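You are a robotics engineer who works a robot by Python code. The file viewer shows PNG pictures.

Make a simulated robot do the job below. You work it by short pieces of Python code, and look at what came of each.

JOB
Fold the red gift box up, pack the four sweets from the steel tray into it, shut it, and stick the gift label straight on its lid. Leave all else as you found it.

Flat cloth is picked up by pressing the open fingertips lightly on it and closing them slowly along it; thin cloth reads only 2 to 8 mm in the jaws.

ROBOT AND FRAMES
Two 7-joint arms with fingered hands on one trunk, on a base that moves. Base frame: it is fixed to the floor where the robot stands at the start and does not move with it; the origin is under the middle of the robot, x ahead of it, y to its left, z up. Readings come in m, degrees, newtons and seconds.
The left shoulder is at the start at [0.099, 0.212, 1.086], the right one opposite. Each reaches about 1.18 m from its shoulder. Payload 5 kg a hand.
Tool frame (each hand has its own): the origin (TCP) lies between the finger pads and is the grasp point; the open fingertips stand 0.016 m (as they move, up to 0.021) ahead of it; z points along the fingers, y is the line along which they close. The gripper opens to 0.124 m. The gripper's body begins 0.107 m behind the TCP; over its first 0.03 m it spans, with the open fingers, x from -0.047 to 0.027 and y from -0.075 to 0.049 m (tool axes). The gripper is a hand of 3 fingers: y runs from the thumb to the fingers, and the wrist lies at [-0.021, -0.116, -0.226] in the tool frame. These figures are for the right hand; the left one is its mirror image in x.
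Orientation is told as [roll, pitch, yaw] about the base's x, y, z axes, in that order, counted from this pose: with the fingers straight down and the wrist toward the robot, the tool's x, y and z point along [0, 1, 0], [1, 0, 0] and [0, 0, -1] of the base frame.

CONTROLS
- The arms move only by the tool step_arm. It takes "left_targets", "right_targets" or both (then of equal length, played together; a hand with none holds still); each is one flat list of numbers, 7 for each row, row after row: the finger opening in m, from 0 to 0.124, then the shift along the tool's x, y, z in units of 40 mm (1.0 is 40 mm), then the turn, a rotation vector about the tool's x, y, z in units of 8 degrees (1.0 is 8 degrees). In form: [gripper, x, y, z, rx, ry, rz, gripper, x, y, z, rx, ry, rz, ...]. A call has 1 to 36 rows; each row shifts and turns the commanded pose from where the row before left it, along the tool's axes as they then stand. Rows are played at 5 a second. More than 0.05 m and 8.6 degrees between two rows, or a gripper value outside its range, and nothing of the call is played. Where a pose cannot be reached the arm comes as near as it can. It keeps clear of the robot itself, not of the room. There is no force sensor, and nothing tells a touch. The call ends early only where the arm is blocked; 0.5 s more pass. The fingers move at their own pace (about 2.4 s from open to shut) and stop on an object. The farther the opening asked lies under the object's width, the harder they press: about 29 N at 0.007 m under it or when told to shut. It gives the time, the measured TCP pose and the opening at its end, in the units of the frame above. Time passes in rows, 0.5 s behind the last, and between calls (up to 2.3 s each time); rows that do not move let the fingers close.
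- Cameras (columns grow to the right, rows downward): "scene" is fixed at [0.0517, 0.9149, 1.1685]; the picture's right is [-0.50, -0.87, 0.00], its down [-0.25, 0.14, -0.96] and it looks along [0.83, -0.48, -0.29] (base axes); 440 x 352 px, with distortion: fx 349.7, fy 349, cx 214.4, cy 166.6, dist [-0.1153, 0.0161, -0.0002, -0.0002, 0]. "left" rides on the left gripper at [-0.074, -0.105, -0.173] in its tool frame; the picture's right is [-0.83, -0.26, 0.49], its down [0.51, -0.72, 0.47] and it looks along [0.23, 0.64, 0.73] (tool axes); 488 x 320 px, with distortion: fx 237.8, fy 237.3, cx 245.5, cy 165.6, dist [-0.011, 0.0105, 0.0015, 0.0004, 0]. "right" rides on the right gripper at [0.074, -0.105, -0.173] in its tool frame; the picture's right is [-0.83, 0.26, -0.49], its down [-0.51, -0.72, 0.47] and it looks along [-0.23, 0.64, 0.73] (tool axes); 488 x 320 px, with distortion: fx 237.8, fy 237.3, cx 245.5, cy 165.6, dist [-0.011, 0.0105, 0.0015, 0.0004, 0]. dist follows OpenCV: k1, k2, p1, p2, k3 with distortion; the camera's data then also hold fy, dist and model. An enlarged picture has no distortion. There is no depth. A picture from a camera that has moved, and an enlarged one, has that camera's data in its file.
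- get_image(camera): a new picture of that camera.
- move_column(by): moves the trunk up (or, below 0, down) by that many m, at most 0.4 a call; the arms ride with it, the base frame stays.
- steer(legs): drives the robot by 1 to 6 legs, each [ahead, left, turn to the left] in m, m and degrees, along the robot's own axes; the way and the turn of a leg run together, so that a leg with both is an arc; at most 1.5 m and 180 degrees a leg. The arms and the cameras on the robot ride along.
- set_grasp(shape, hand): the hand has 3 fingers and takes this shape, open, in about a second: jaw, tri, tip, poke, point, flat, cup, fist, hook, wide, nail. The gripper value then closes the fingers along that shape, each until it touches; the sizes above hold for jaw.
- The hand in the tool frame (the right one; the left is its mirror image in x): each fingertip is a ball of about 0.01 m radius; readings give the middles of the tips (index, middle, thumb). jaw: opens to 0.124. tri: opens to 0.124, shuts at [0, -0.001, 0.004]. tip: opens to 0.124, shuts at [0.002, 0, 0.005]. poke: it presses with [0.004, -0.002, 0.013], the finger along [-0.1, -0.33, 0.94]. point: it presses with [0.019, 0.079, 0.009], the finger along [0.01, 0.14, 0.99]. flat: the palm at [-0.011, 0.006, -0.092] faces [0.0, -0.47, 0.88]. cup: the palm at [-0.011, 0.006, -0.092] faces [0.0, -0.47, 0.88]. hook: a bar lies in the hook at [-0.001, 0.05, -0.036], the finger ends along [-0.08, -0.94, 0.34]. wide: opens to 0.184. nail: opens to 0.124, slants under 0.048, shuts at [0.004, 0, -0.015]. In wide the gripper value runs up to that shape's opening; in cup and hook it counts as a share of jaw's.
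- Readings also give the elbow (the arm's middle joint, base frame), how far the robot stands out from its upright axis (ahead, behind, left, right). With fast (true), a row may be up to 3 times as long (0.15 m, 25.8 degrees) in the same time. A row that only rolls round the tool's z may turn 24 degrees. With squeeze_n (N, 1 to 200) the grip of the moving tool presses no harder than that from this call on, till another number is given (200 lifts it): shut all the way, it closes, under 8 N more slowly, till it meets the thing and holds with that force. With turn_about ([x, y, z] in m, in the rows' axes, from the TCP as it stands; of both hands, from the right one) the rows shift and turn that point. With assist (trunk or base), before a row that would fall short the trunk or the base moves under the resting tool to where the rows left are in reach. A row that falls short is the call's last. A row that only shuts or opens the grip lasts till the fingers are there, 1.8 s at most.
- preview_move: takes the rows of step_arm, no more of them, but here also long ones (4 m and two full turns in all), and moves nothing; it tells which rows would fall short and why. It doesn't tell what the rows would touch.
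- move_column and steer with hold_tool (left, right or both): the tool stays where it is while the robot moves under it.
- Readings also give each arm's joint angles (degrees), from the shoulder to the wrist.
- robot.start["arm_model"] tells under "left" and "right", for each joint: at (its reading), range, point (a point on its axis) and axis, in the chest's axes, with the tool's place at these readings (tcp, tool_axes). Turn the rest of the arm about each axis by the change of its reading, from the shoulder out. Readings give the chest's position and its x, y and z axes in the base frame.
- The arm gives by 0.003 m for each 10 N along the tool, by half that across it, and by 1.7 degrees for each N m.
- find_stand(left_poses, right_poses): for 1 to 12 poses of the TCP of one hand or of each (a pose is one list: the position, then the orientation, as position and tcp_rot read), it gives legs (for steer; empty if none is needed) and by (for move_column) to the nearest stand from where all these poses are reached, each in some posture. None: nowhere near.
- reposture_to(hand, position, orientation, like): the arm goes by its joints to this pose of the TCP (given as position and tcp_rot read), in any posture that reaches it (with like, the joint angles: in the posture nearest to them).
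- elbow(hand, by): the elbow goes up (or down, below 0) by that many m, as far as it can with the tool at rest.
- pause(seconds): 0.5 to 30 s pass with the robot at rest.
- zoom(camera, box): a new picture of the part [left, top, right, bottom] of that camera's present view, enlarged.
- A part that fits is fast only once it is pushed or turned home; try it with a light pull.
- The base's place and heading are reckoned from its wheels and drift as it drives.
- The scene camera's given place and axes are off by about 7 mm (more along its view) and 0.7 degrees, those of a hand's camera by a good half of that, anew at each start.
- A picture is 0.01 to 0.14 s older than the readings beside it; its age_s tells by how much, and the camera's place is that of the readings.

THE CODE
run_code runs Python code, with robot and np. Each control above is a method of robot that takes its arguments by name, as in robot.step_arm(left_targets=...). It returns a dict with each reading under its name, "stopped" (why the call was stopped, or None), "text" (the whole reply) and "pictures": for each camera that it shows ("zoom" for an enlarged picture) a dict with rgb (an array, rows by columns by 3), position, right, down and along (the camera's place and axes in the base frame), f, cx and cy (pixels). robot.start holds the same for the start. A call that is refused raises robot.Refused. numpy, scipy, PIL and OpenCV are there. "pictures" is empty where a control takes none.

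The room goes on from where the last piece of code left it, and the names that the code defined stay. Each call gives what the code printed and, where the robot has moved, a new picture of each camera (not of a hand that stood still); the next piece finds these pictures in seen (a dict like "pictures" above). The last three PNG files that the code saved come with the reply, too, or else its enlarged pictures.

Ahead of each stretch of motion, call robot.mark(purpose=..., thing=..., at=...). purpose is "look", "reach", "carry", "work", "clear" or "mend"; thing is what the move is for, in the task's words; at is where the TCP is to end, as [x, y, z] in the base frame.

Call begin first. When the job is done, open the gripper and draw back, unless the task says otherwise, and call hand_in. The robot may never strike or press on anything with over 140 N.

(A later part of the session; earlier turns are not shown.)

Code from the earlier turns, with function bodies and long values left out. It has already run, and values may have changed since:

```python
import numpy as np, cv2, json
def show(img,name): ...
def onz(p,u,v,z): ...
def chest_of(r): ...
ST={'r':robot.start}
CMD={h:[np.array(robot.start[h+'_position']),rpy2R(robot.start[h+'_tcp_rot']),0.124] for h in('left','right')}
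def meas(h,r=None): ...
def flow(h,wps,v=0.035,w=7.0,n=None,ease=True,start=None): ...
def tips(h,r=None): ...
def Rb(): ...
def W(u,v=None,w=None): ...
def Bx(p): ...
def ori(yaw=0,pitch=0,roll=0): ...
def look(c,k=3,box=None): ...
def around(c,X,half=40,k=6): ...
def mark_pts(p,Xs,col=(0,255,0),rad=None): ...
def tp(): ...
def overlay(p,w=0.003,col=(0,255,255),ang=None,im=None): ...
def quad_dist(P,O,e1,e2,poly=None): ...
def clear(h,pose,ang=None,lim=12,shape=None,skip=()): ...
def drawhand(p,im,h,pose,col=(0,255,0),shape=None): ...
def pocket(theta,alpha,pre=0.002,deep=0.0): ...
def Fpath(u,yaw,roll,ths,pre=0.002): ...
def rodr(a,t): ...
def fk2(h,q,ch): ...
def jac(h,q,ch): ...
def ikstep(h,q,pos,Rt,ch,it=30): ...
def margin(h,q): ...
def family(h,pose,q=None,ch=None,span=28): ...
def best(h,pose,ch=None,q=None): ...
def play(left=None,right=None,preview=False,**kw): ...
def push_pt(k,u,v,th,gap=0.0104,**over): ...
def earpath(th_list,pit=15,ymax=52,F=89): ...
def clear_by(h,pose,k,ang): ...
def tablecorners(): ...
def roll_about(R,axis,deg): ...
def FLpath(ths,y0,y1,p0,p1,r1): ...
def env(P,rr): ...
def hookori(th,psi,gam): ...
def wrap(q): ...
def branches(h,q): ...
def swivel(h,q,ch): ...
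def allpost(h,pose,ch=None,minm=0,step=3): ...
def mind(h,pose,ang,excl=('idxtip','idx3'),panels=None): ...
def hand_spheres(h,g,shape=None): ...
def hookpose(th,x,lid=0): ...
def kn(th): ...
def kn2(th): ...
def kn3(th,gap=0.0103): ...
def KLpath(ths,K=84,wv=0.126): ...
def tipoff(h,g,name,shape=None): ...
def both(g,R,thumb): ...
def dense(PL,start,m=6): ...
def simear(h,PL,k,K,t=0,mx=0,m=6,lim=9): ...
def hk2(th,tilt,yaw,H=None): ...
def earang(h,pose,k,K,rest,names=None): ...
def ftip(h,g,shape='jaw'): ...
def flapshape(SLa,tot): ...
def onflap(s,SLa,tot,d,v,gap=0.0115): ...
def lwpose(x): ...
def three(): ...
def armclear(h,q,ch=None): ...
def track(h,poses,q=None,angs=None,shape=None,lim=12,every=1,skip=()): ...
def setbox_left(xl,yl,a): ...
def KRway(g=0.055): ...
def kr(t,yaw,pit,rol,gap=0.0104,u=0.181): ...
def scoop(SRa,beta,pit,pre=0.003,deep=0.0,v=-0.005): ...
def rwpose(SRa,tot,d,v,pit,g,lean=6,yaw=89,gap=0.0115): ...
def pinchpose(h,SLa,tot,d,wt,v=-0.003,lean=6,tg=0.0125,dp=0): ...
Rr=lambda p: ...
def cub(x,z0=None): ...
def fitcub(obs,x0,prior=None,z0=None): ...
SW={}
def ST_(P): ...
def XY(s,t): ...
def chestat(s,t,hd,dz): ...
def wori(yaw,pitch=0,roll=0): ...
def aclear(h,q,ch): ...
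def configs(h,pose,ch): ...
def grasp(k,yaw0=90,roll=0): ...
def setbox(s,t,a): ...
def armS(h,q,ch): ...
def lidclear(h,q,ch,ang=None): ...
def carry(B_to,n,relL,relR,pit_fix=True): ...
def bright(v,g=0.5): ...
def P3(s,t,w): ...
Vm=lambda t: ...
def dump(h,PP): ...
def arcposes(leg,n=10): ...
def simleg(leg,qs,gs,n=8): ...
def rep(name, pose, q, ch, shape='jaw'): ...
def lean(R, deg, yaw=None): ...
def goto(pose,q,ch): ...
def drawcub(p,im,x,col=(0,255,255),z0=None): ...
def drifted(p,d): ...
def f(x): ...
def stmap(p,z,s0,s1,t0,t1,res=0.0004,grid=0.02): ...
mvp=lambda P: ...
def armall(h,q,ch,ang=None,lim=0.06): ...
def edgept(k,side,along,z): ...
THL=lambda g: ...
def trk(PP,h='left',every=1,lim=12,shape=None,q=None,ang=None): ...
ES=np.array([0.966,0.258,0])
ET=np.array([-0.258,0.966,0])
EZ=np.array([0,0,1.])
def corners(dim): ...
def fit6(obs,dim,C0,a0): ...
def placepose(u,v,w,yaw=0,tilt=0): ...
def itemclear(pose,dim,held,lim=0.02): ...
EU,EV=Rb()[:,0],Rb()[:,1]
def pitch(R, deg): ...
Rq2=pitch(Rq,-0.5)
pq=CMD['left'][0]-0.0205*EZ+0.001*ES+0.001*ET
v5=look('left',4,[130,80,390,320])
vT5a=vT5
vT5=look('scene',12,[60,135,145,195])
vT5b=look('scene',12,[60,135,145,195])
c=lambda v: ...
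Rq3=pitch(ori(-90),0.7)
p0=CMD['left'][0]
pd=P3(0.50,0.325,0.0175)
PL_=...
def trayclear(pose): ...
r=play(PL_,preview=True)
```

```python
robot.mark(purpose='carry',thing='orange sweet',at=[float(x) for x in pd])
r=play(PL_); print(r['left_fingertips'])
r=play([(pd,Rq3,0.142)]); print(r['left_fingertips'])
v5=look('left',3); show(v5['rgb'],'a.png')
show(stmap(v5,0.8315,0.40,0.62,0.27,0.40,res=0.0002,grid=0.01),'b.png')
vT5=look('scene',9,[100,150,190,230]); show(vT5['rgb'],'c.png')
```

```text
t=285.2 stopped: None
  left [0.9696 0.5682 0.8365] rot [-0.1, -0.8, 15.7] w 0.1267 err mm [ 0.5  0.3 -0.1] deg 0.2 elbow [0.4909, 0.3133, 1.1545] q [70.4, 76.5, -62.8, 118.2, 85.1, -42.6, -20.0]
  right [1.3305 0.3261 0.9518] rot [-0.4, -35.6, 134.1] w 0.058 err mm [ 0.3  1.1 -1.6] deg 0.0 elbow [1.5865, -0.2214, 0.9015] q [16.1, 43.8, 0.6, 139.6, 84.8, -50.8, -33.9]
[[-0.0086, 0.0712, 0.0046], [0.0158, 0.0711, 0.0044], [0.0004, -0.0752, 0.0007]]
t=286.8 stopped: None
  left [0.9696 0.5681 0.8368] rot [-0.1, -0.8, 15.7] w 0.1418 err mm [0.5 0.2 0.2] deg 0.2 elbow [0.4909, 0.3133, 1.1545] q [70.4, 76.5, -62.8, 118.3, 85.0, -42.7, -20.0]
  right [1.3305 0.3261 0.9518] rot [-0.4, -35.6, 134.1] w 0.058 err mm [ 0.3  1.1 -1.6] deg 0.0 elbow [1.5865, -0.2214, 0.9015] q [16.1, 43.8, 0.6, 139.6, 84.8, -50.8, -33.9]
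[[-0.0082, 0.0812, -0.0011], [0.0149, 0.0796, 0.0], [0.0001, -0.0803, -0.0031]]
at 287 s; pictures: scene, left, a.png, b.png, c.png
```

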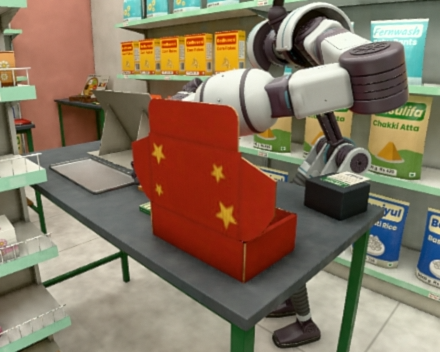

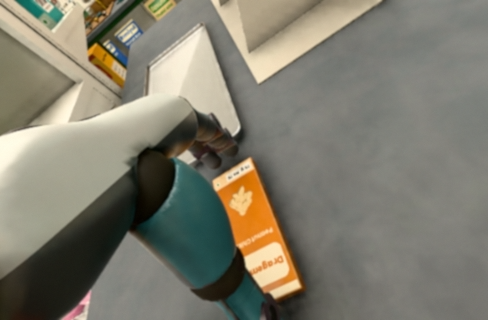

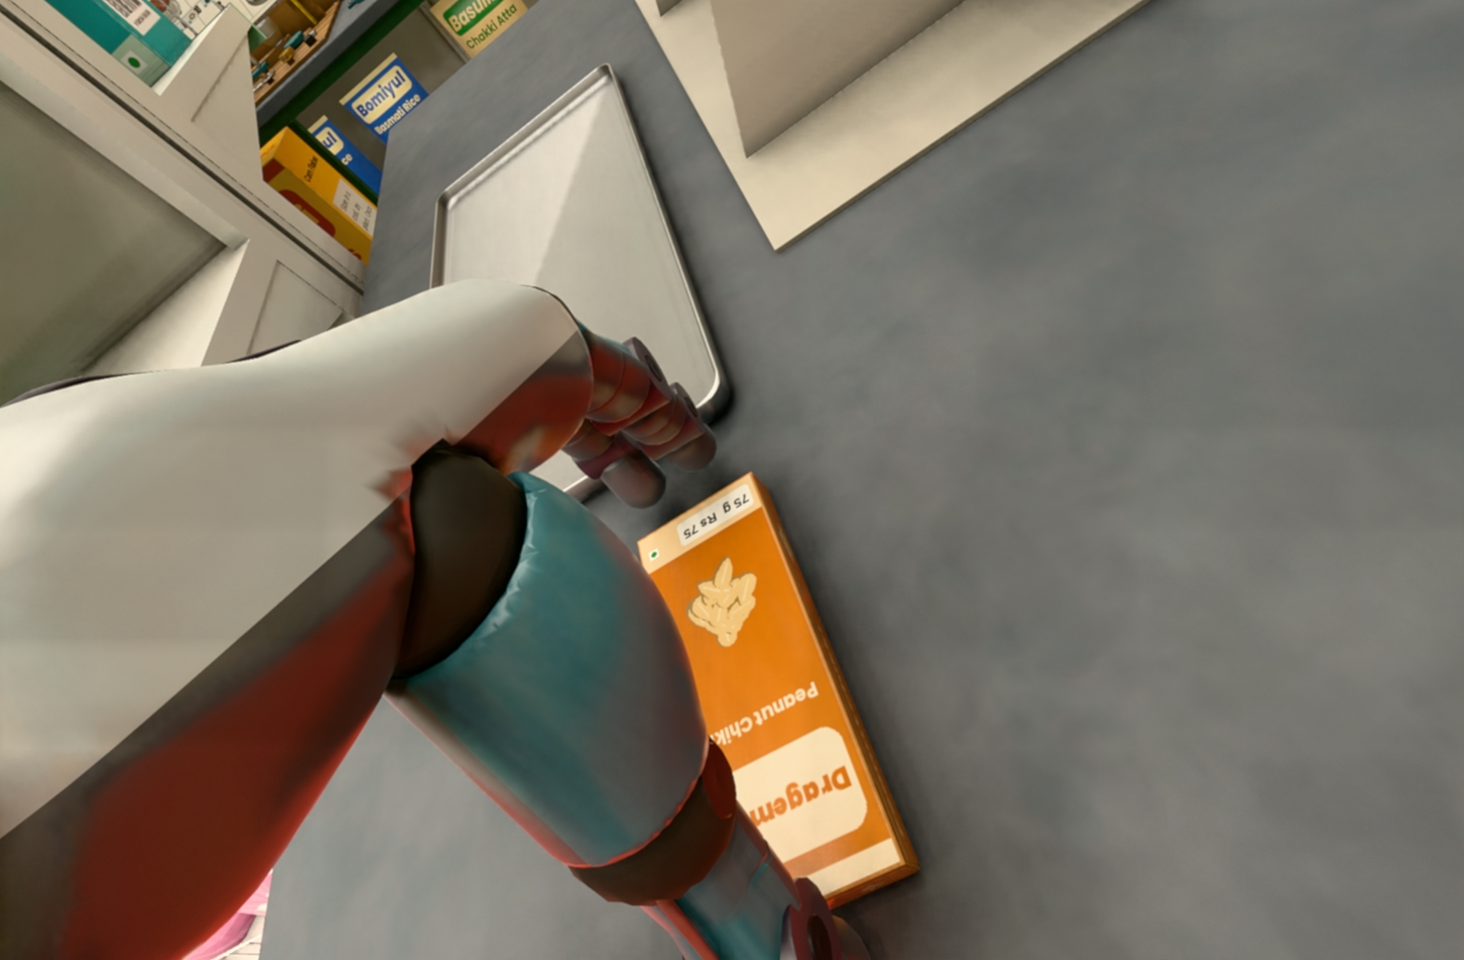

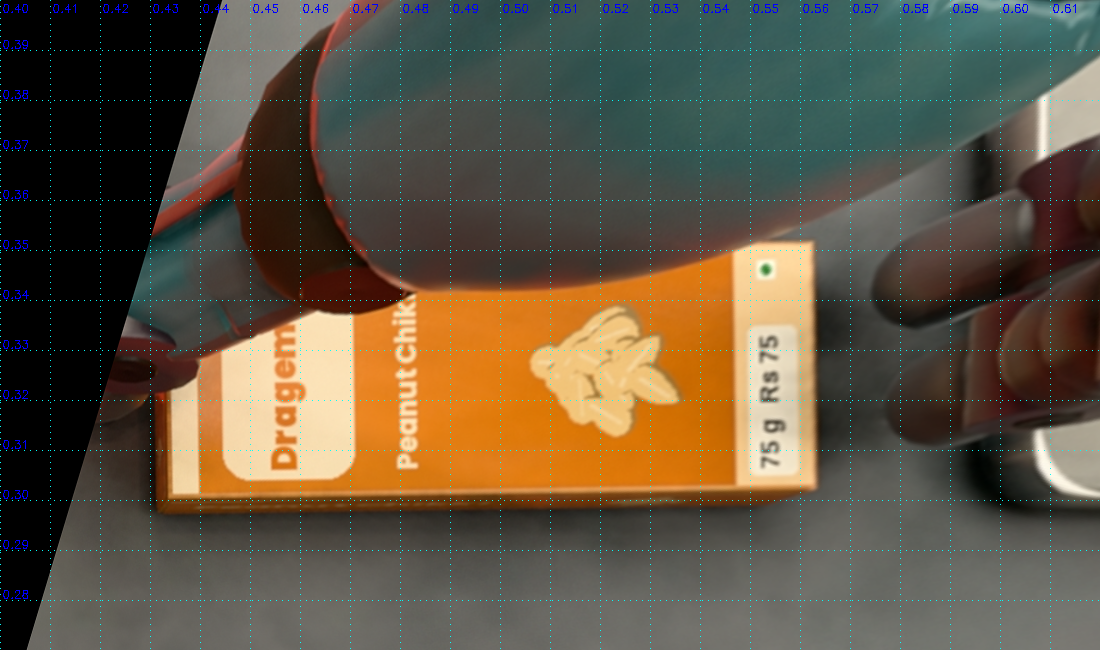

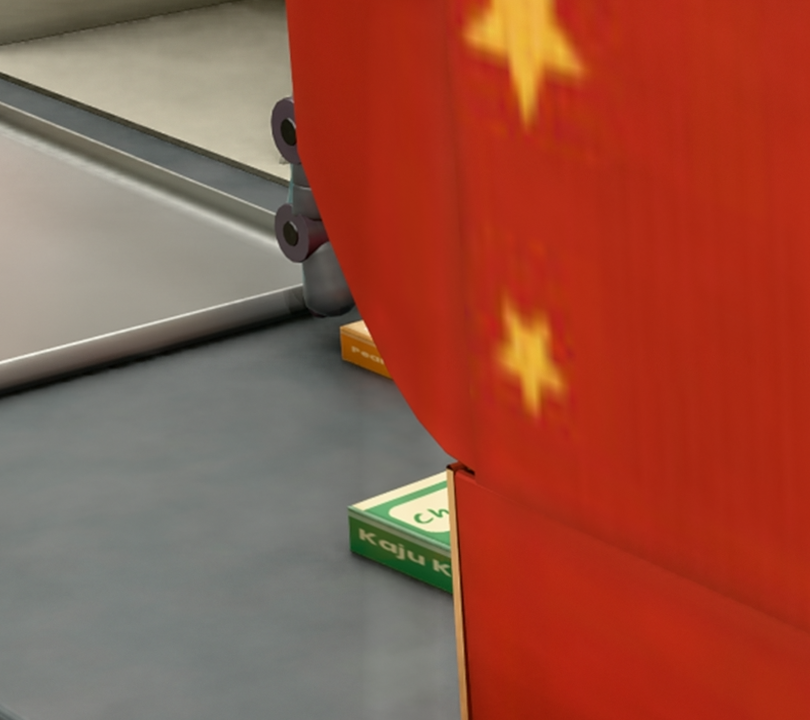

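```python
OC=P3(0.499,0.327,0); ch=chest_of(ST['r']); q=np.array(ST['r']['left_joint angles'])
def rep2(nm,pose,q,lim=15):
    q,ok=goto(pose,q,ch); print(nm,ok,np.round(q).astype(int),int(margin('left',q)[0]),'sw',int(swivel('left',q,ch)),armall('left',q,ch),clear('left',pose,lim=lim)); return q
for y in (-60,-30,0): q=rep2('turn',(OC+0.05*EZ,ori(y),0.09),q)
q=rep2('or',(OC+0.017*EZ,ori(0),0.06),q)
q=rep2('up',(W(0.2,-0.03,0.125),ori(0),0.05),q)
q=rep2('over',(W(0,-0.008,0.125),ori(0),0.05),q)
for v in(-0.004,-0.008,-0.012): q=rep2('in',(W(0,v,0.033),ori(0),0.058),q)
q=rep2('over',(W(0,-0.008,0.125),ori(0),0.05),q)
q=rep2('grup',(W(0.2,-0.003,0.125),ori(3),0.062),q)
q=rep2('gr',(W(0.2,-0.003,0.017),ori(3),0.062),q,25)
print(tipoff('left',0.05,'idxtip'),tipoff('left',0.05,'midtip'),Rb().T@ori(0))
```

```text
turn True [ 69  79 -60 128  54 -49  32] 16 sw 91 {} {}
turn True [ 67  74 -59 133  35 -71  69] 11 sw 86 {} {}
turn True [ 67  64 -58 133  30 -97  94] 10 sw 78 {} {}
or True [ 65  64 -59 131  27 -95  95] 12 sw 79 {} {'table': (2, 'idxtip')}
up True [ 67  87 -51 134  44 -81  88] 9 sw 92 {} {}
over True [ 64 115 -64 130  47 -46  83] 14 sw 118 {} {'Lid': (9, 'idx1')}
in True [ 63 107 -72 126  33 -44  92] 18 sw 121 {} {'F': (12, 'th1'), 'K': (1, 'mid1'), 'Lid': (1, 'mid1')}
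in True [ 63 107 -73 126  33 -45  92] 17 sw 121 {} {'F': (9, 'th1'), 'K': (5, 'mid1'), 'Lid': (5, 'mid1')}
in True [ 63 108 -73 127  32 -45  93] 17 sw 121 {} {'F': (6, 'th2'), 'K': (9, 'mid1'), 'Lid': (9, 'mid1')}
over True [ 64 115 -64 130  47 -46  83] 14 sw 118 {} {'Lid': (9, 'idx1')}
grup True [ 67  84 -49 130  44 -83  87] 13 sw 90 {} {'DR': (2, 'mid1')}
gr True [ 60  81 -55 126  33 -76  92] 17 sw 94 {} {'table': (2, 'idxtip')}
[-0.0085  0.0345  0.0045] [0.016  0.0345 0.0045] [[-1.  0.  0.]
 [-0.  1.  0.]
 [ 0.  0. -1.]]
at 287 s; pictures: none, as the robot has not moved
```

```python
Ro_=pitch(ori(0),0.8)
pg=P3(0.499+0.003,0.327,0.0)+[0,0,0.0155]
PL_=flow('left',[(pd+0.022*EZ,pitch(ori(-86),0.7),0.135),(pg+0.036*EZ,ori(-45),0.098),(pg+0.026*EZ,pitch(ori(-6),0.8),0.066),(pg+0.012*EZ,Ro_,0.064,0.012),(pg,Ro_,0.064,0.006)],v=0.02,w=8)
trk([(p[0],p[1],min(p[2],0.13)) for p in PL_],lim=8,every=2); r=play(PL_,preview=True)
```

```text
0 [0.5   0.325 0.029] 0.13  [ 71  77 -62 120  83 -43 -16] 24 arm {} {}
2 [0.5   0.325 0.045] 0.126  [ 71  79 -62 124  70 -43   6] 20 arm {} {}
4 [0.501 0.326 0.05 ] 0.112  [ 70  79 -61 128  54 -48  32] 16 arm {} {}
6 [0.502 0.327 0.052] 0.098  [ 69  77 -60 131  43 -58  52] 13 arm {} {}
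8 [0.502 0.327 0.05 ] 0.086  [ 68  73 -59 133  35 -71  69] 11 arm {} {}
10 [0.502 0.327 0.046] 0.073  [ 67  69 -59 134  30 -84  83] 10 arm {} {}
12 [0.502 0.327 0.032] 0.065  [ 66  64 -59 132  27 -95  94] 11 arm {} {}
14 [0.502 0.327 0.017] 0.064  [ 66  63 -60 131  26 -95  95] 12 arm {} {'table': (3, 'thtip')}
15 [0.502 0.327 0.016] 0.064  [ 65  63 -60 131  25 -95  95] 12 arm {} {'table': (1, 'thtip')}
16 rows; every row is in reach
left fingertips at the last pose, as now bent (base frame): [[0.958, 0.65, 0.837], [0.935, 0.643, 0.836], [0.994, 0.492, 0.837]]
at 287 s; pictures: scene
```

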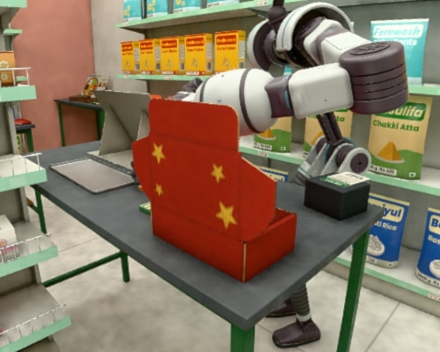

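```python
robot.mark(purpose='reach',thing='orange sweet',at=[float(x) for x in pg])
r=play(PL_); print(r['left_fingertips'],ST_(tips('left')),tips('left')[:,2])
v5=look('left',3); show(v5['rgb'],'a.png')
vR=around('right',pg,half=50,k=8); show(mark_pts(vR,tips('left'),rad=0.01),'b.png')
```

```text
t=290.3 stopped: None
  left [0.9719 0.5699 0.837 ] rot [-0.3, -0.7, 105.9] w 0.0653 err mm [ 1.3 -0.5  2.4] deg 0.3 elbow [0.5513, 0.3528, 1.0705] q [65.0, 63.3, -59.7, 131.1, 25.5, -94.7, 95.4]
  right [1.3307 0.3259 0.9519] rot [-0.5, -35.8, 134.1] w 0.058 err mm [ 0.5  0.9 -1.5] deg 0.2 elbow [1.5854, -0.2231, 0.9027] q [15.9, 43.8, 0.5, 139.4, 84.8, -50.7, -34.1]
[[-0.0085, 0.0422, 0.0047], [0.0161, 0.0417, 0.0055], [-0.0001, -0.0438, 0.0044]] [[0.5108 0.3685]
 [0.4863 0.3676]
 [0.5039 0.2824]] [0.8329 0.8319 0.8321]
at 290 s; pictures: scene, left, a.png, b.png
```

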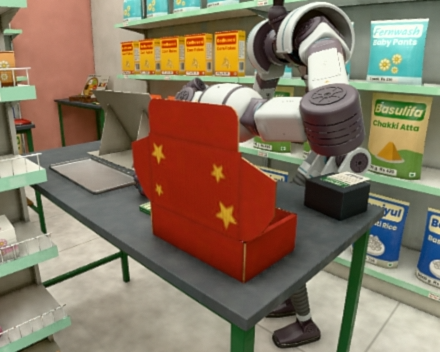

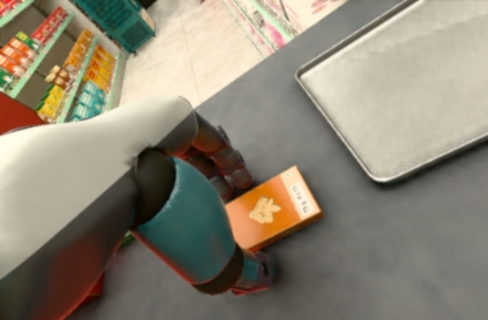

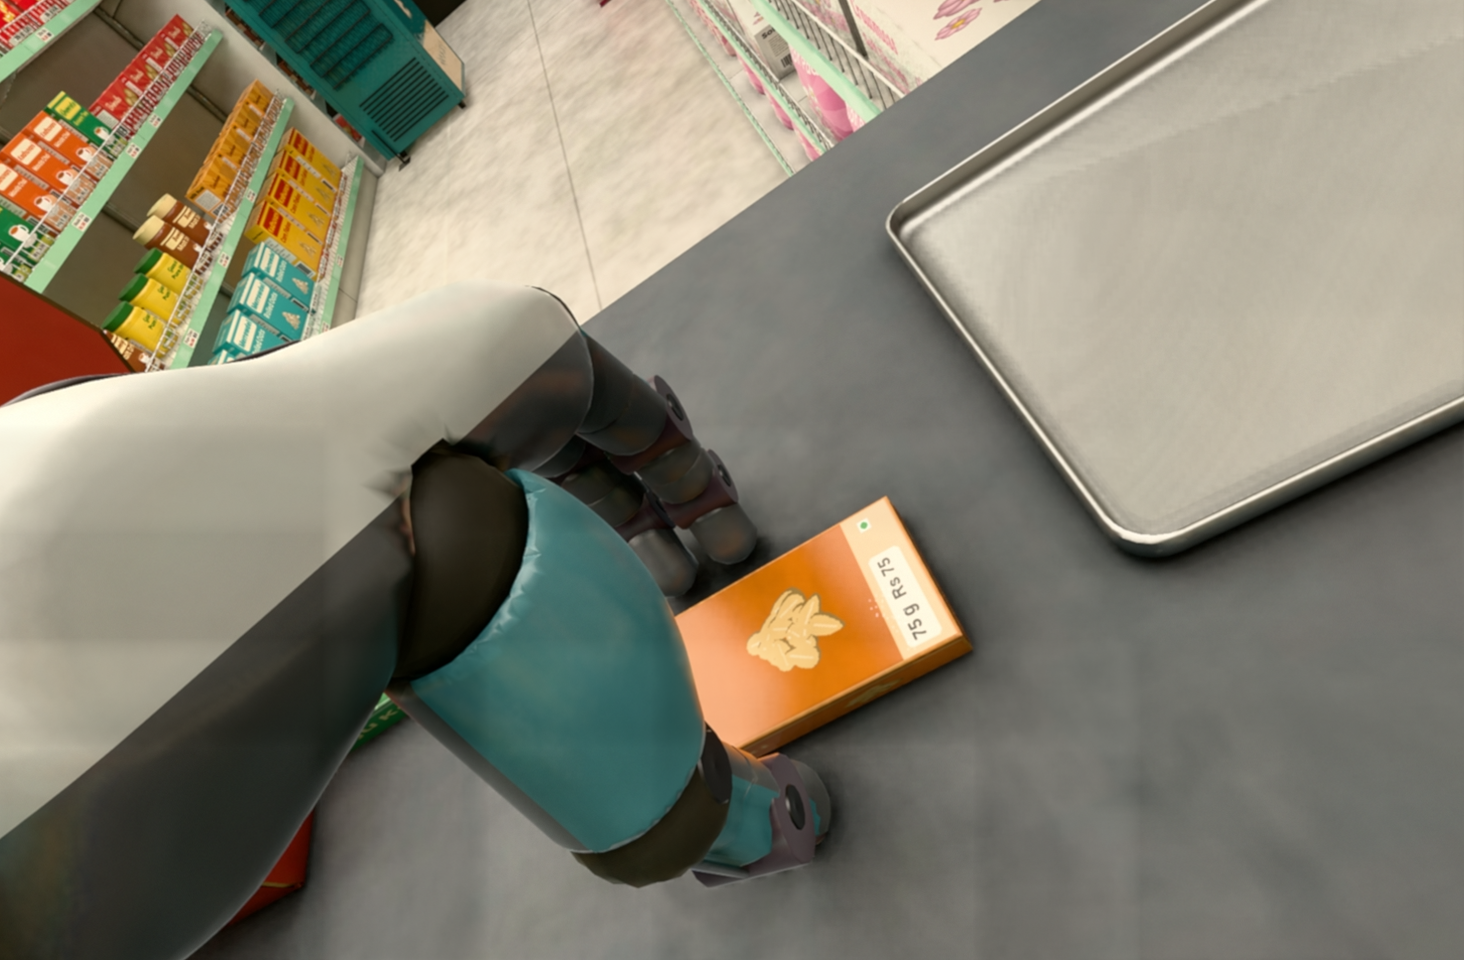

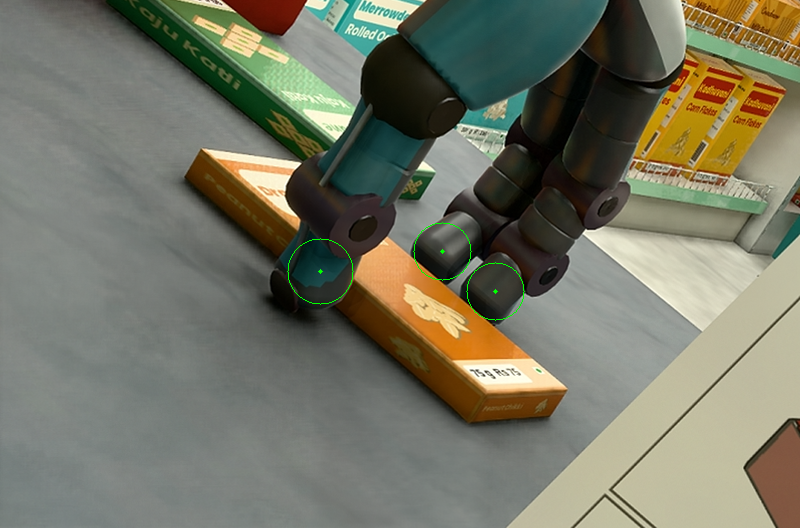

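```python
r=play([(pg+0.001*ET,Ro_,0.054),(pg+0.001*ET,Ro_,0.035)],squeeze_n=10); print(r['left_fingertips'],r['left_width'])
va=look('left',4,[170,130,350,290]); 
robot.mark(purpose='carry',thing='orange sweet',at=[float(x) for x in W(0.0,-0.01,0.033)])
r=play([(pg+0.001*ET+z*EZ,Ro_,0.035) for z in (0.003,0.009,0.02,0.03)]); print(r['left_fingertips'],r['left_width'])
v5=look('left',4,[170,130,350,290]); show(np.hstack([va['rgb'],v5['rgb']]),'a.png')
vR=around('right',pg+0.02*EZ,half=50,k=8); show(vR['rgb'],'b.png')
```

```text
t=291.6 stopped: None
  left [0.9723 0.572  0.837 ] rot [-0.3, -0.6, 105.8] w 0.0445 err mm [2.  0.6 2.4] deg 0.4 elbow [0.554, 0.3553, 1.0717] q [65.1, 63.3, -59.6, 131.0, 25.7, -94.7, 95.3]
  right [1.3306 0.3258 0.9519] rot [-0.5, -35.8, 134.1] w 0.058 err mm [ 0.4  0.8 -1.5] deg 0.2 elbow [1.5854, -0.2231, 0.9027] q [15.9, 43.8, 0.5, 139.5, 84.8, -50.7, -34.1]
[[-0.0086, 0.0305, 0.0047], [0.0164, 0.0308, 0.0052], [0.0001, -0.0355, 0.0032]] 0.0445
t=292.9 stopped: None
  left [0.9721 0.5708 0.8645] rot [-0.2, -0.8, 105.8] w 0.0436 err mm [ 1.8 -0.6 -0.1] deg 0.2 elbow [0.5485, 0.3584, 1.0821] q [67.6, 64.1, -58.9, 132.8, 28.4, -96.8, 94.9]
  right [1.3305 0.3261 0.9519] rot [-0.3, -35.7, 134.1] w 0.058 err mm [ 0.3  1.1 -1.5] deg 0.1 elbow [1.5854, -0.2231, 0.9027] q [16.0, 43.8, 0.6, 139.5, 84.8, -50.7, -34.0]
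[[-0.0086, 0.0305, 0.0047], [0.0164, 0.0296, 0.0046], [-0.0004, -0.0355, 0.0041]] 0.0436
at 293 s; pictures: scene, left, a.png, b.png
```

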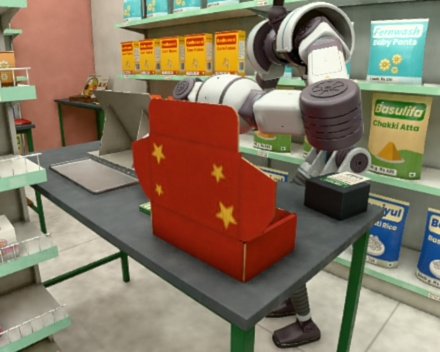

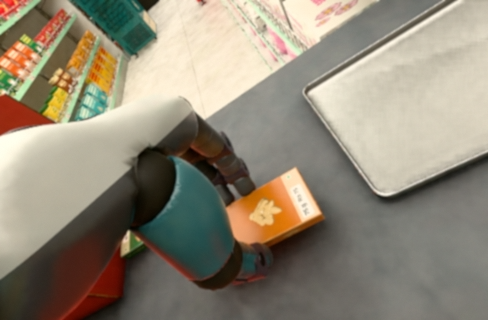

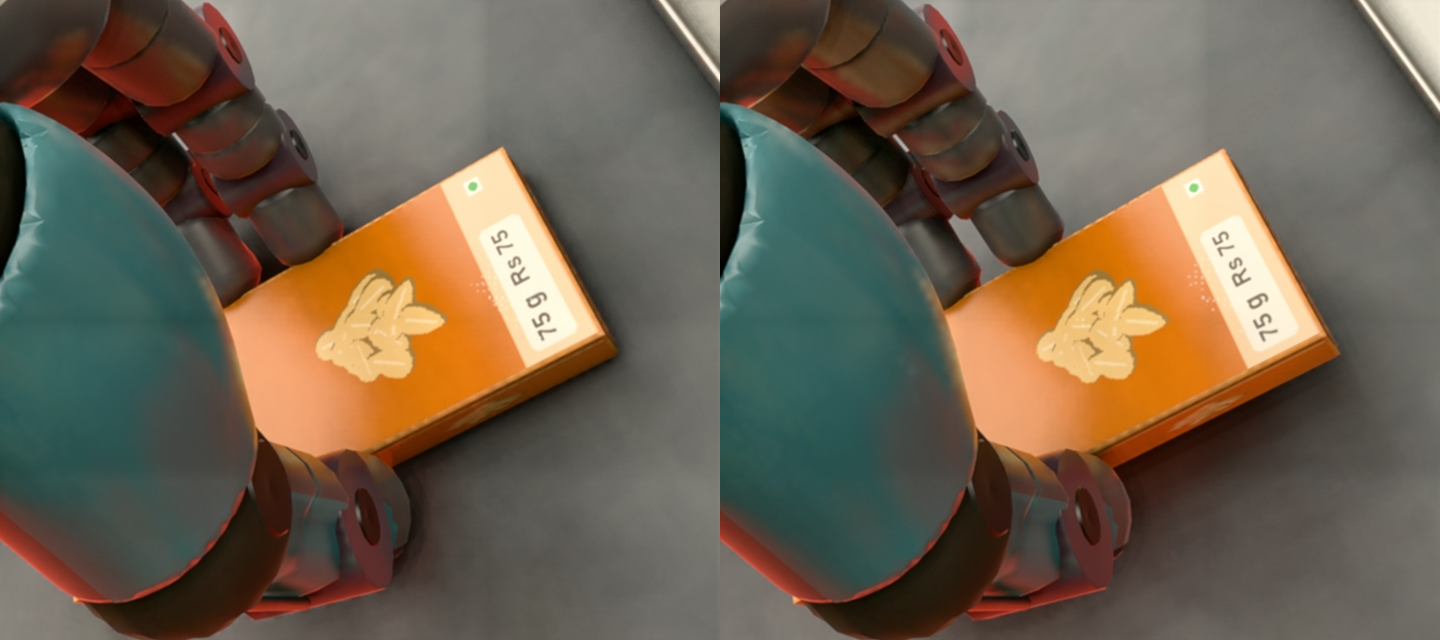

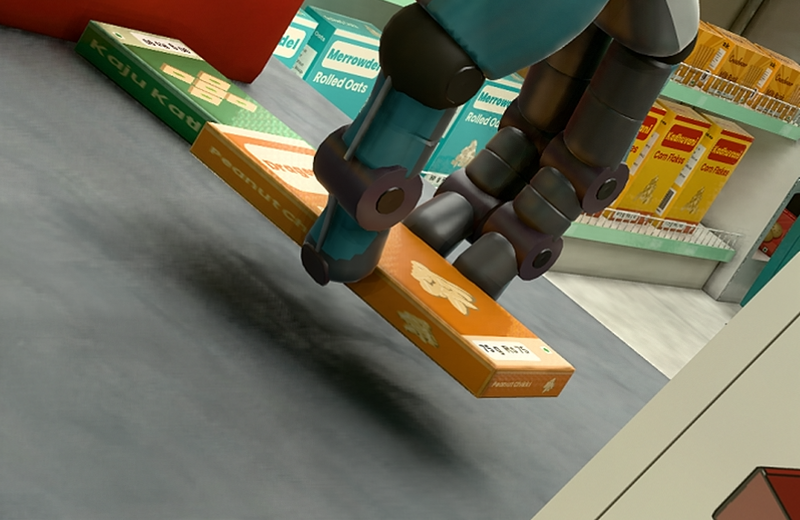

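```python
HELD=(np.array([0.003,-0.0025,0.0175]),ori(0).T@Rb())
pP=W(0.004,-0.0105,0.0328); RP=Ro_
PL_=flow('left',[(W(0.285,-0.07,0.088),None,0.035),(W(0.20,-0.05,0.124),None,0.035),(W(0.085,-0.03,0.128),None,0.035),(W(0.02,-0.016,0.108),None,0.035),(pP+0.035*EZ,RP,0.035)],v=0.038)
trk([(p[0],p[1],0.046) for p in PL_],lim=14); print([itemclear(p,SW['orange'][3:],HELD) for p in PL_]); print(clear('left',(pP,RP,0.046),lim=14),clear('left',(pP,RP,0.056),lim=14)); r=play(PL_,preview=True)
```

```text
0 [0.491 0.333 0.059] 0.046  [ 68  66 -58 134  30 -96  94] 10 arm {} {}
1 [0.467 0.342 0.083] 0.046  [ 69  70 -56 135  34 -95  93] 9 arm {} {}
2 [0.438 0.35  0.101] 0.046  [ 69  76 -54 136  37 -92  92] 7 arm {} {}
3 [0.406 0.357 0.117] 0.046  [ 68  82 -53 137  40 -87  91] 7 arm {} {}
4 [0.373 0.363 0.124] 0.046  [ 67  88 -53 137  42 -82  90] 6 arm {} {}
5 [0.339 0.369 0.126] 0.046  [ 66  94 -53 137  43 -75  90] 6 arm {} {}
6 [0.303 0.374 0.127] 0.046  [ 65 100 -55 137  44 -68  90] 7 arm {} {}
7 [0.269 0.379 0.128] 0.046  [ 64 105 -57 136  44 -62  89] 8 arm {} {}
8 [0.233 0.386 0.125] 0.046  [ 64 109 -60 134  44 -55  88] 9 arm {} {}
9 [0.199 0.393 0.112] 0.046  [ 63 112 -64 132  42 -49  88] 12 arm {} {}
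10 [0.182 0.397 0.088] 0.046  [ 63 112 -67 130  39 -46  89] 14 arm {} {}
11 [0.178 0.399 0.068] 0.046  [ 63 110 -69 128  36 -45  91] 15 arm {} {'Lid': (12, 'idx1')}
[{}, {}, {}, {}, {}, {}, {}, {}, {}, {}, {}, {}]
{'F': (6, 'th1'), 'K': (12, 'idx1'), 'Lid': (12, 'idx1')} {'F': (5, 'th1'), 'K': (9, 'mid1'), 'Lid': (9, 'mid1')}
12 rows; every row is in reach
left fingertips at the last pose, as now bent (base frame): [[0.641, 0.588, 0.882], [0.617, 0.581, 0.882], [0.65, 0.522, 0.882]]
at 293 s; pictures: scene
```

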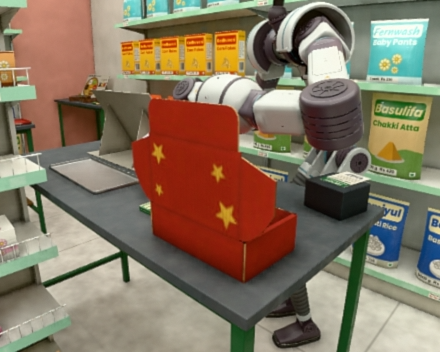

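```python
r=play(PL_); print(r['left_fingertips'],r['left_width'],Bx(meas('left')[0]))
v4=look('left',3); show(overlay(v4),'a.png')
vR=look('right',5,[60,20,260,160]); show(vR['rgb'],'b.png')
```

```text
t=295.8 stopped: None
  left [0.6403 0.5564 0.8871] rot [-0.3, -0.7, 105.8] w 0.0434 err mm [ 1.6 -0.2  0.2] deg 0.3 elbow [0.4253, 0.1488, 1.3638] q [62.8, 109.9, -69.7, 128.3, 35.5, -45.0, 91.1]
  right [1.3304 0.3262 0.9519] rot [-0.3, -35.7, 134.1] w 0.058 err mm [ 0.2  1.2 -1.5] deg 0.1 elbow [1.5841, -0.2248, 0.9044] q [15.7, 43.7, 0.4, 139.3, 84.8, -50.7, -34.4]
[[-0.0086, 0.0305, 0.0047], [0.0164, 0.0296, 0.0046], [-0.0004, -0.0355, 0.0041]] 0.0434 [ 0.0055 -0.0112  0.068 ]
at 296 s; pictures: scene, left, a.png, b.png
```

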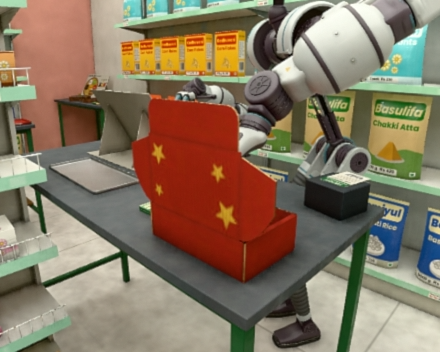

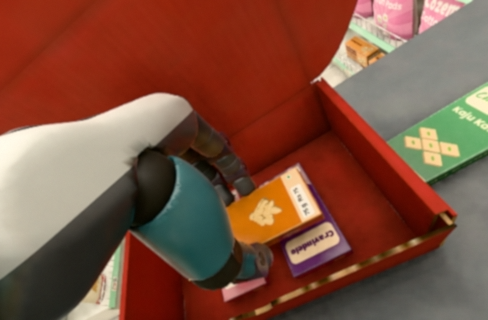

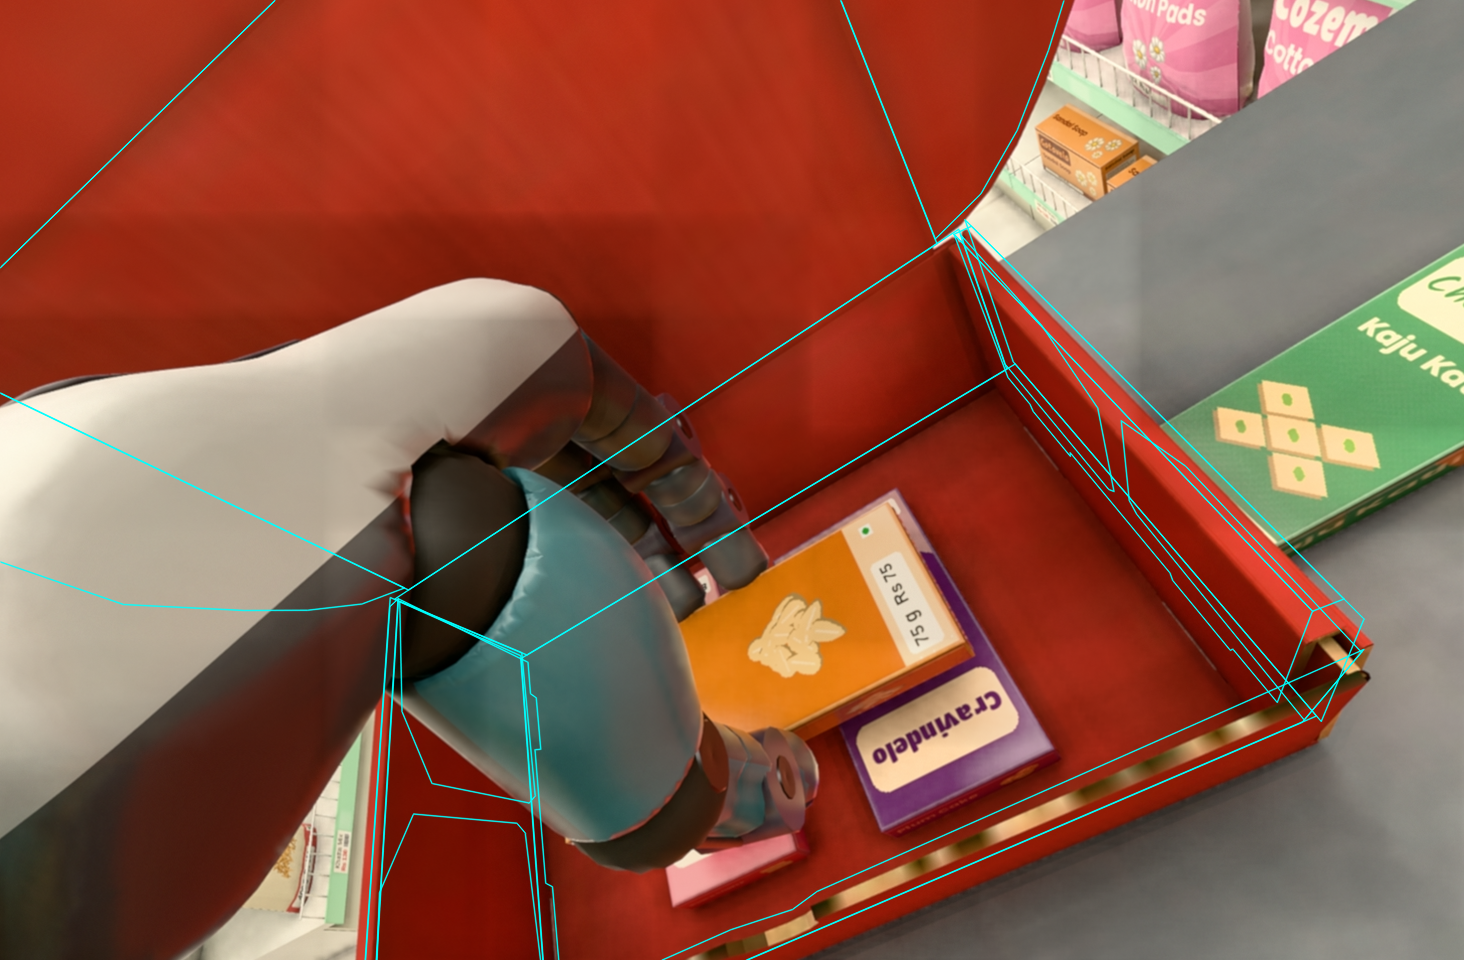

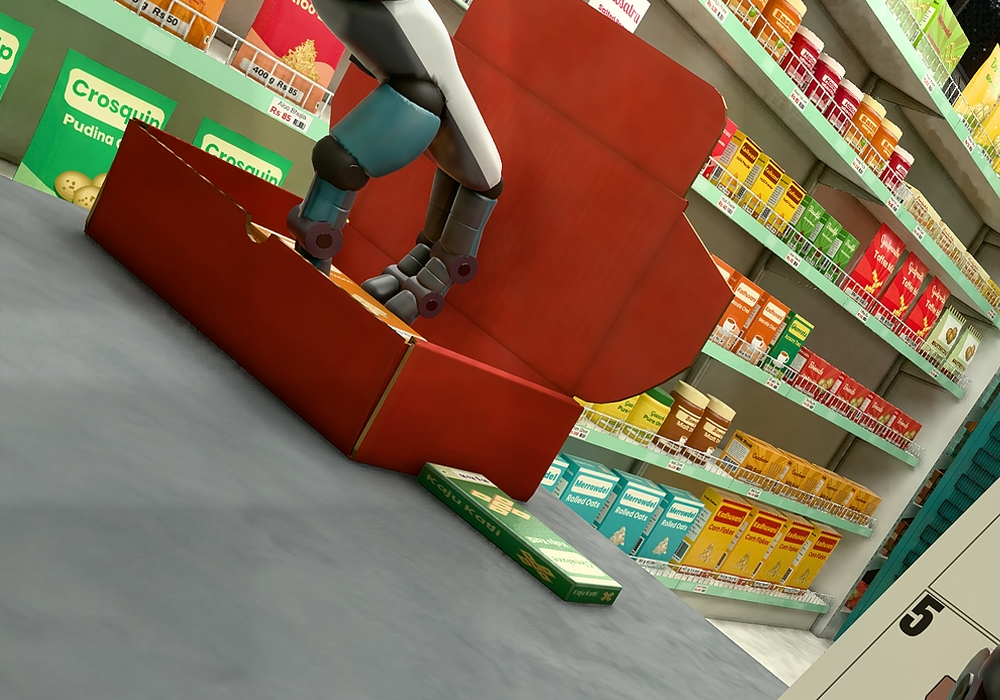

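```python
print('green edges',[np.round(Bx(onz(v4,a,b,0.8191+0.0125)),4) for a,b in((1162,425),(1464,243),(1279,545),(1464,440))])
pP2=pP-0.0015*EV-0.002*EU
r=play([(pP2+z*EZ,RP,0.035) for z in (0.024,0.011,0.003,0.0)]); print(Bx(meas('left')[0]),r['left_fingertips'])
r=play([(pP2,RP,0.056)]); print(r['left_fingertips'])
v4=look('left',3); show(overlay(v4),'a.png')
```

```text
green edges [array([0.149 , 0.0148, 0.0125]), array([0.2459, 0.0198, 0.0125]), array([ 0.1487, -0.0364,  0.0125]), array([ 0.2003, -0.033 ,  0.0125])]
t=296.8 stopped: None
  left [0.6389 0.5548 0.8533] rot [-0.3, -0.8, 105.8] w 0.0434 err mm [1.7 0.1 1.4] deg 0.3 elbow [0.4272, 0.1631, 1.3425] q [62.3, 107.3, -72.8, 126.7, 30.1, -44.5, 94.7]
  right [1.3306 0.326  0.9519] rot [-0.3, -35.7, 134.1] w 0.058 err mm [ 0.4  1.  -1.5] deg 0.1 elbow [1.5841, -0.2248, 0.9044] q [15.7, 43.7, 0.4, 139.3, 84.8, -50.7, -34.4]
[ 0.0037 -0.0123  0.0342] [[-0.0086, 0.0305, 0.0047], [0.0164, 0.0296, 0.0046], [-0.0004, -0.0355, 0.0041]]
t=298.3 stopped: None
  left [0.6387 0.5556 0.8522] rot [-0.3, -0.9, 105.8] w 0.058 err mm [1.5 0.9 0.3] deg 0.3 elbow [0.4265, 0.1626, 1.3443] q [62.3, 107.2, -73.0, 126.7, 29.8, -44.5, 95.0]
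  right [1.3306 0.326  0.9518] rot [-0.4, -35.6, 134.1] w 0.058 err mm [ 0.4  1.  -1.6] deg 0.0 elbow [1.5841, -0.2248, 0.9044] q [15.7, 43.7, 0.4, 139.3, 84.8, -50.7, -34.4]
[[-0.0089, 0.041, 0.0043], [0.0163, 0.0367, 0.0048], [-0.0002, -0.0386, 0.004]]
at 298 s; pictures: scene, left, a.png
```

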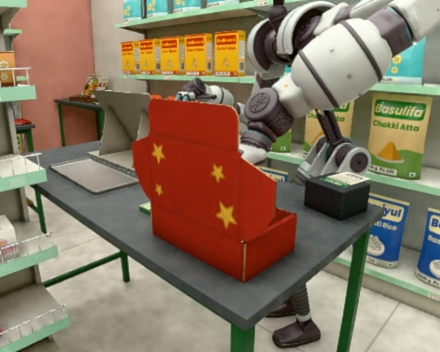

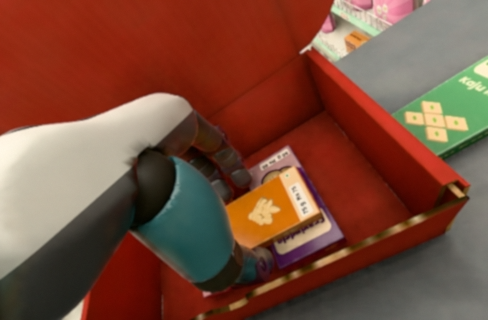

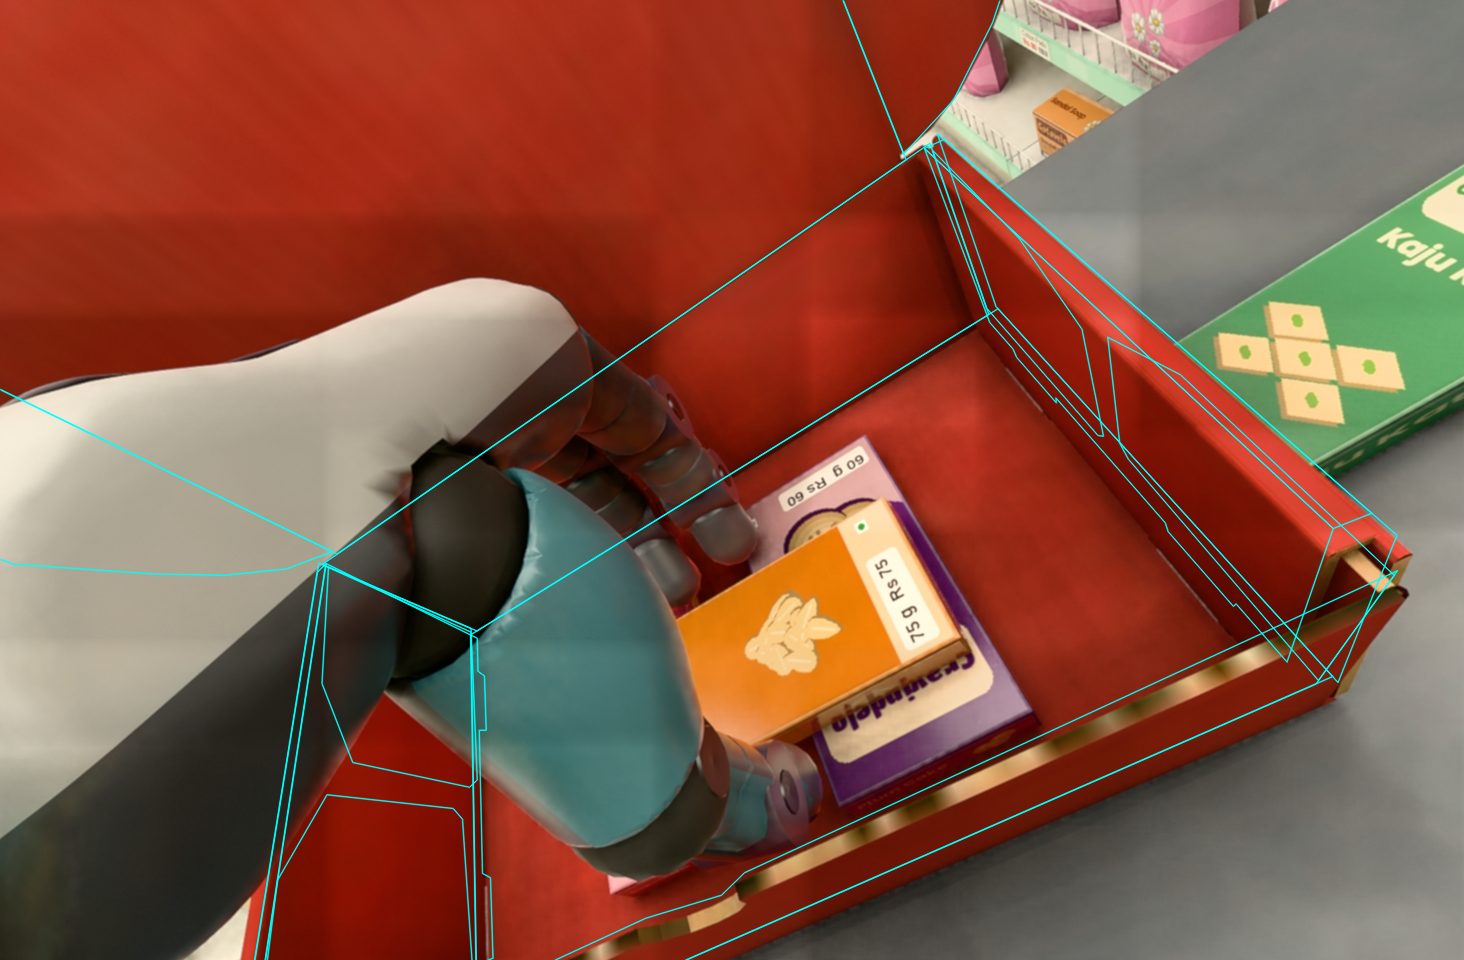

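```python
Rg=pitch(ori(3.2),0.8); pg=W(0.193,-0.0083,0.0153)
PL_=flow('left',[(pP2+0.045*EZ,None,0.056),(W(0.02,-0.02,0.113),None,0.056),(W(0.11,-0.028,0.122),None,0.058),(W(0.183,-0.026,0.10),Rg,0.062),(pg+0.04*EZ-0.006*EV,Rg,0.065),(pg+0.016*EZ,Rg,0.065,0.02),(pg,Rg,0.065,0.007)],v=0.036)
trk(PL_,lim=14); r=play(PL_,preview=True)
```

```text
0 [0.176 0.398 0.051] 0.056  [ 62 109 -71 127  33 -45  93] 16 arm {} {'F': (12, 'th2'), 'Lid': (11, 'mid1')}
1 [0.177 0.397 0.086] 0.056  [ 63 112 -68 129  38 -45  89] 14 arm {} {'Lid': (12, 'mid1')}
2 [0.196 0.389 0.114] 0.056  [ 63 112 -64 132  42 -49  88] 12 arm {} {}
3 [0.228 0.386 0.119] 0.057  [ 63 109 -61 133  43 -54  89] 10 arm {} {}
4 [0.267 0.384 0.122] 0.058  [ 63 104 -58 134  43 -61  89] 9 arm {} {}
5 [0.305 0.383 0.12 ] 0.059  [ 64  98 -55 135  43 -69  90] 9 arm {} {}
6 [0.344 0.383 0.109] 0.061  [ 64  91 -53 134  41 -77  91] 9 arm {} {}
7 [0.361 0.39  0.089] 0.063  [ 63  86 -53 132  38 -79  92] 11 arm {} {}
8 [0.367 0.399 0.054] 0.065  [ 61  84 -55 129  35 -78  93] 14 arm {} {}
9 [0.367 0.404 0.034] 0.065  [ 60  83 -56 128  33 -76  93] 16 arm {} {}
10 [0.367 0.405 0.023] 0.065  [ 60  82 -56 127  32 -76  94] 16 arm {} {'table': (9, 'thtip')}
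11 [0.367 0.405 0.016] 0.065  [ 59  82 -57 127  31 -75  94] 17 arm {} {'table': (2, 'thtip')}
12 [0.367 0.405 0.015] 0.065  [ 59  82 -57 127  31 -75  94] 17 arm {} {'table': (1, 'thtip')}
13 rows; every row is in reach
left fingertips at the last pose, as now bent (base frame): [[0.817, 0.652, 0.83], [0.794, 0.64, 0.83], [0.834, 0.574, 0.83]]
at 298 s; pictures: scene
```

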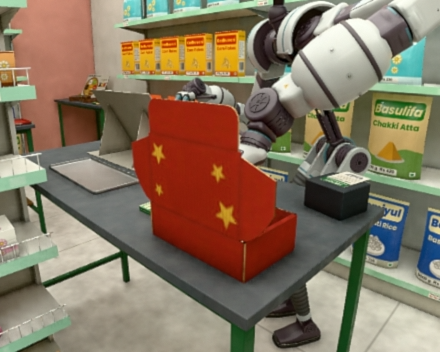

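```python
robot.mark(purpose='mend',thing='green sweet',at=[float(x) for x in pg])
r=play(PL_); print(r['left_fingertips'],Bx(tips('left')))
v5=look('left',3); show(v5['rgb'],'a.png')
vR=around('right',pg,half=40,k=9); show(vR['rgb'],'b.png')
```

```text
t=301.1 stopped: None
  left [0.8215 0.6099 0.8366] rot [0.1, -0.7, 109.1] w 0.0643 err mm [ 1.6 -0.6  2.2] deg 0.1 elbow [0.466, 0.2851, 1.1757] q [58.9, 81.3, -56.0, 126.8, 31.0, -75.8, 94.0]
  right [1.3306 0.326  0.9519] rot [-0.5, -35.7, 134.1] w 0.058 err mm [ 0.4  1.  -1.5] deg 0.1 elbow [1.5841, -0.2248, 0.9044] q [15.6, 43.7, 0.4, 139.2, 84.8, -50.6, -34.4]
[[-0.0086, 0.0428, 0.0043], [0.0156, 0.042, 0.0046], [-0.0003, -0.0428, 0.0032]] [[ 0.2006  0.0339  0.0137]
 [ 0.1765  0.0318  0.0134]
 [ 0.1971 -0.052   0.0138]]
at 301 s; pictures: scene, left, a.png, b.png
```

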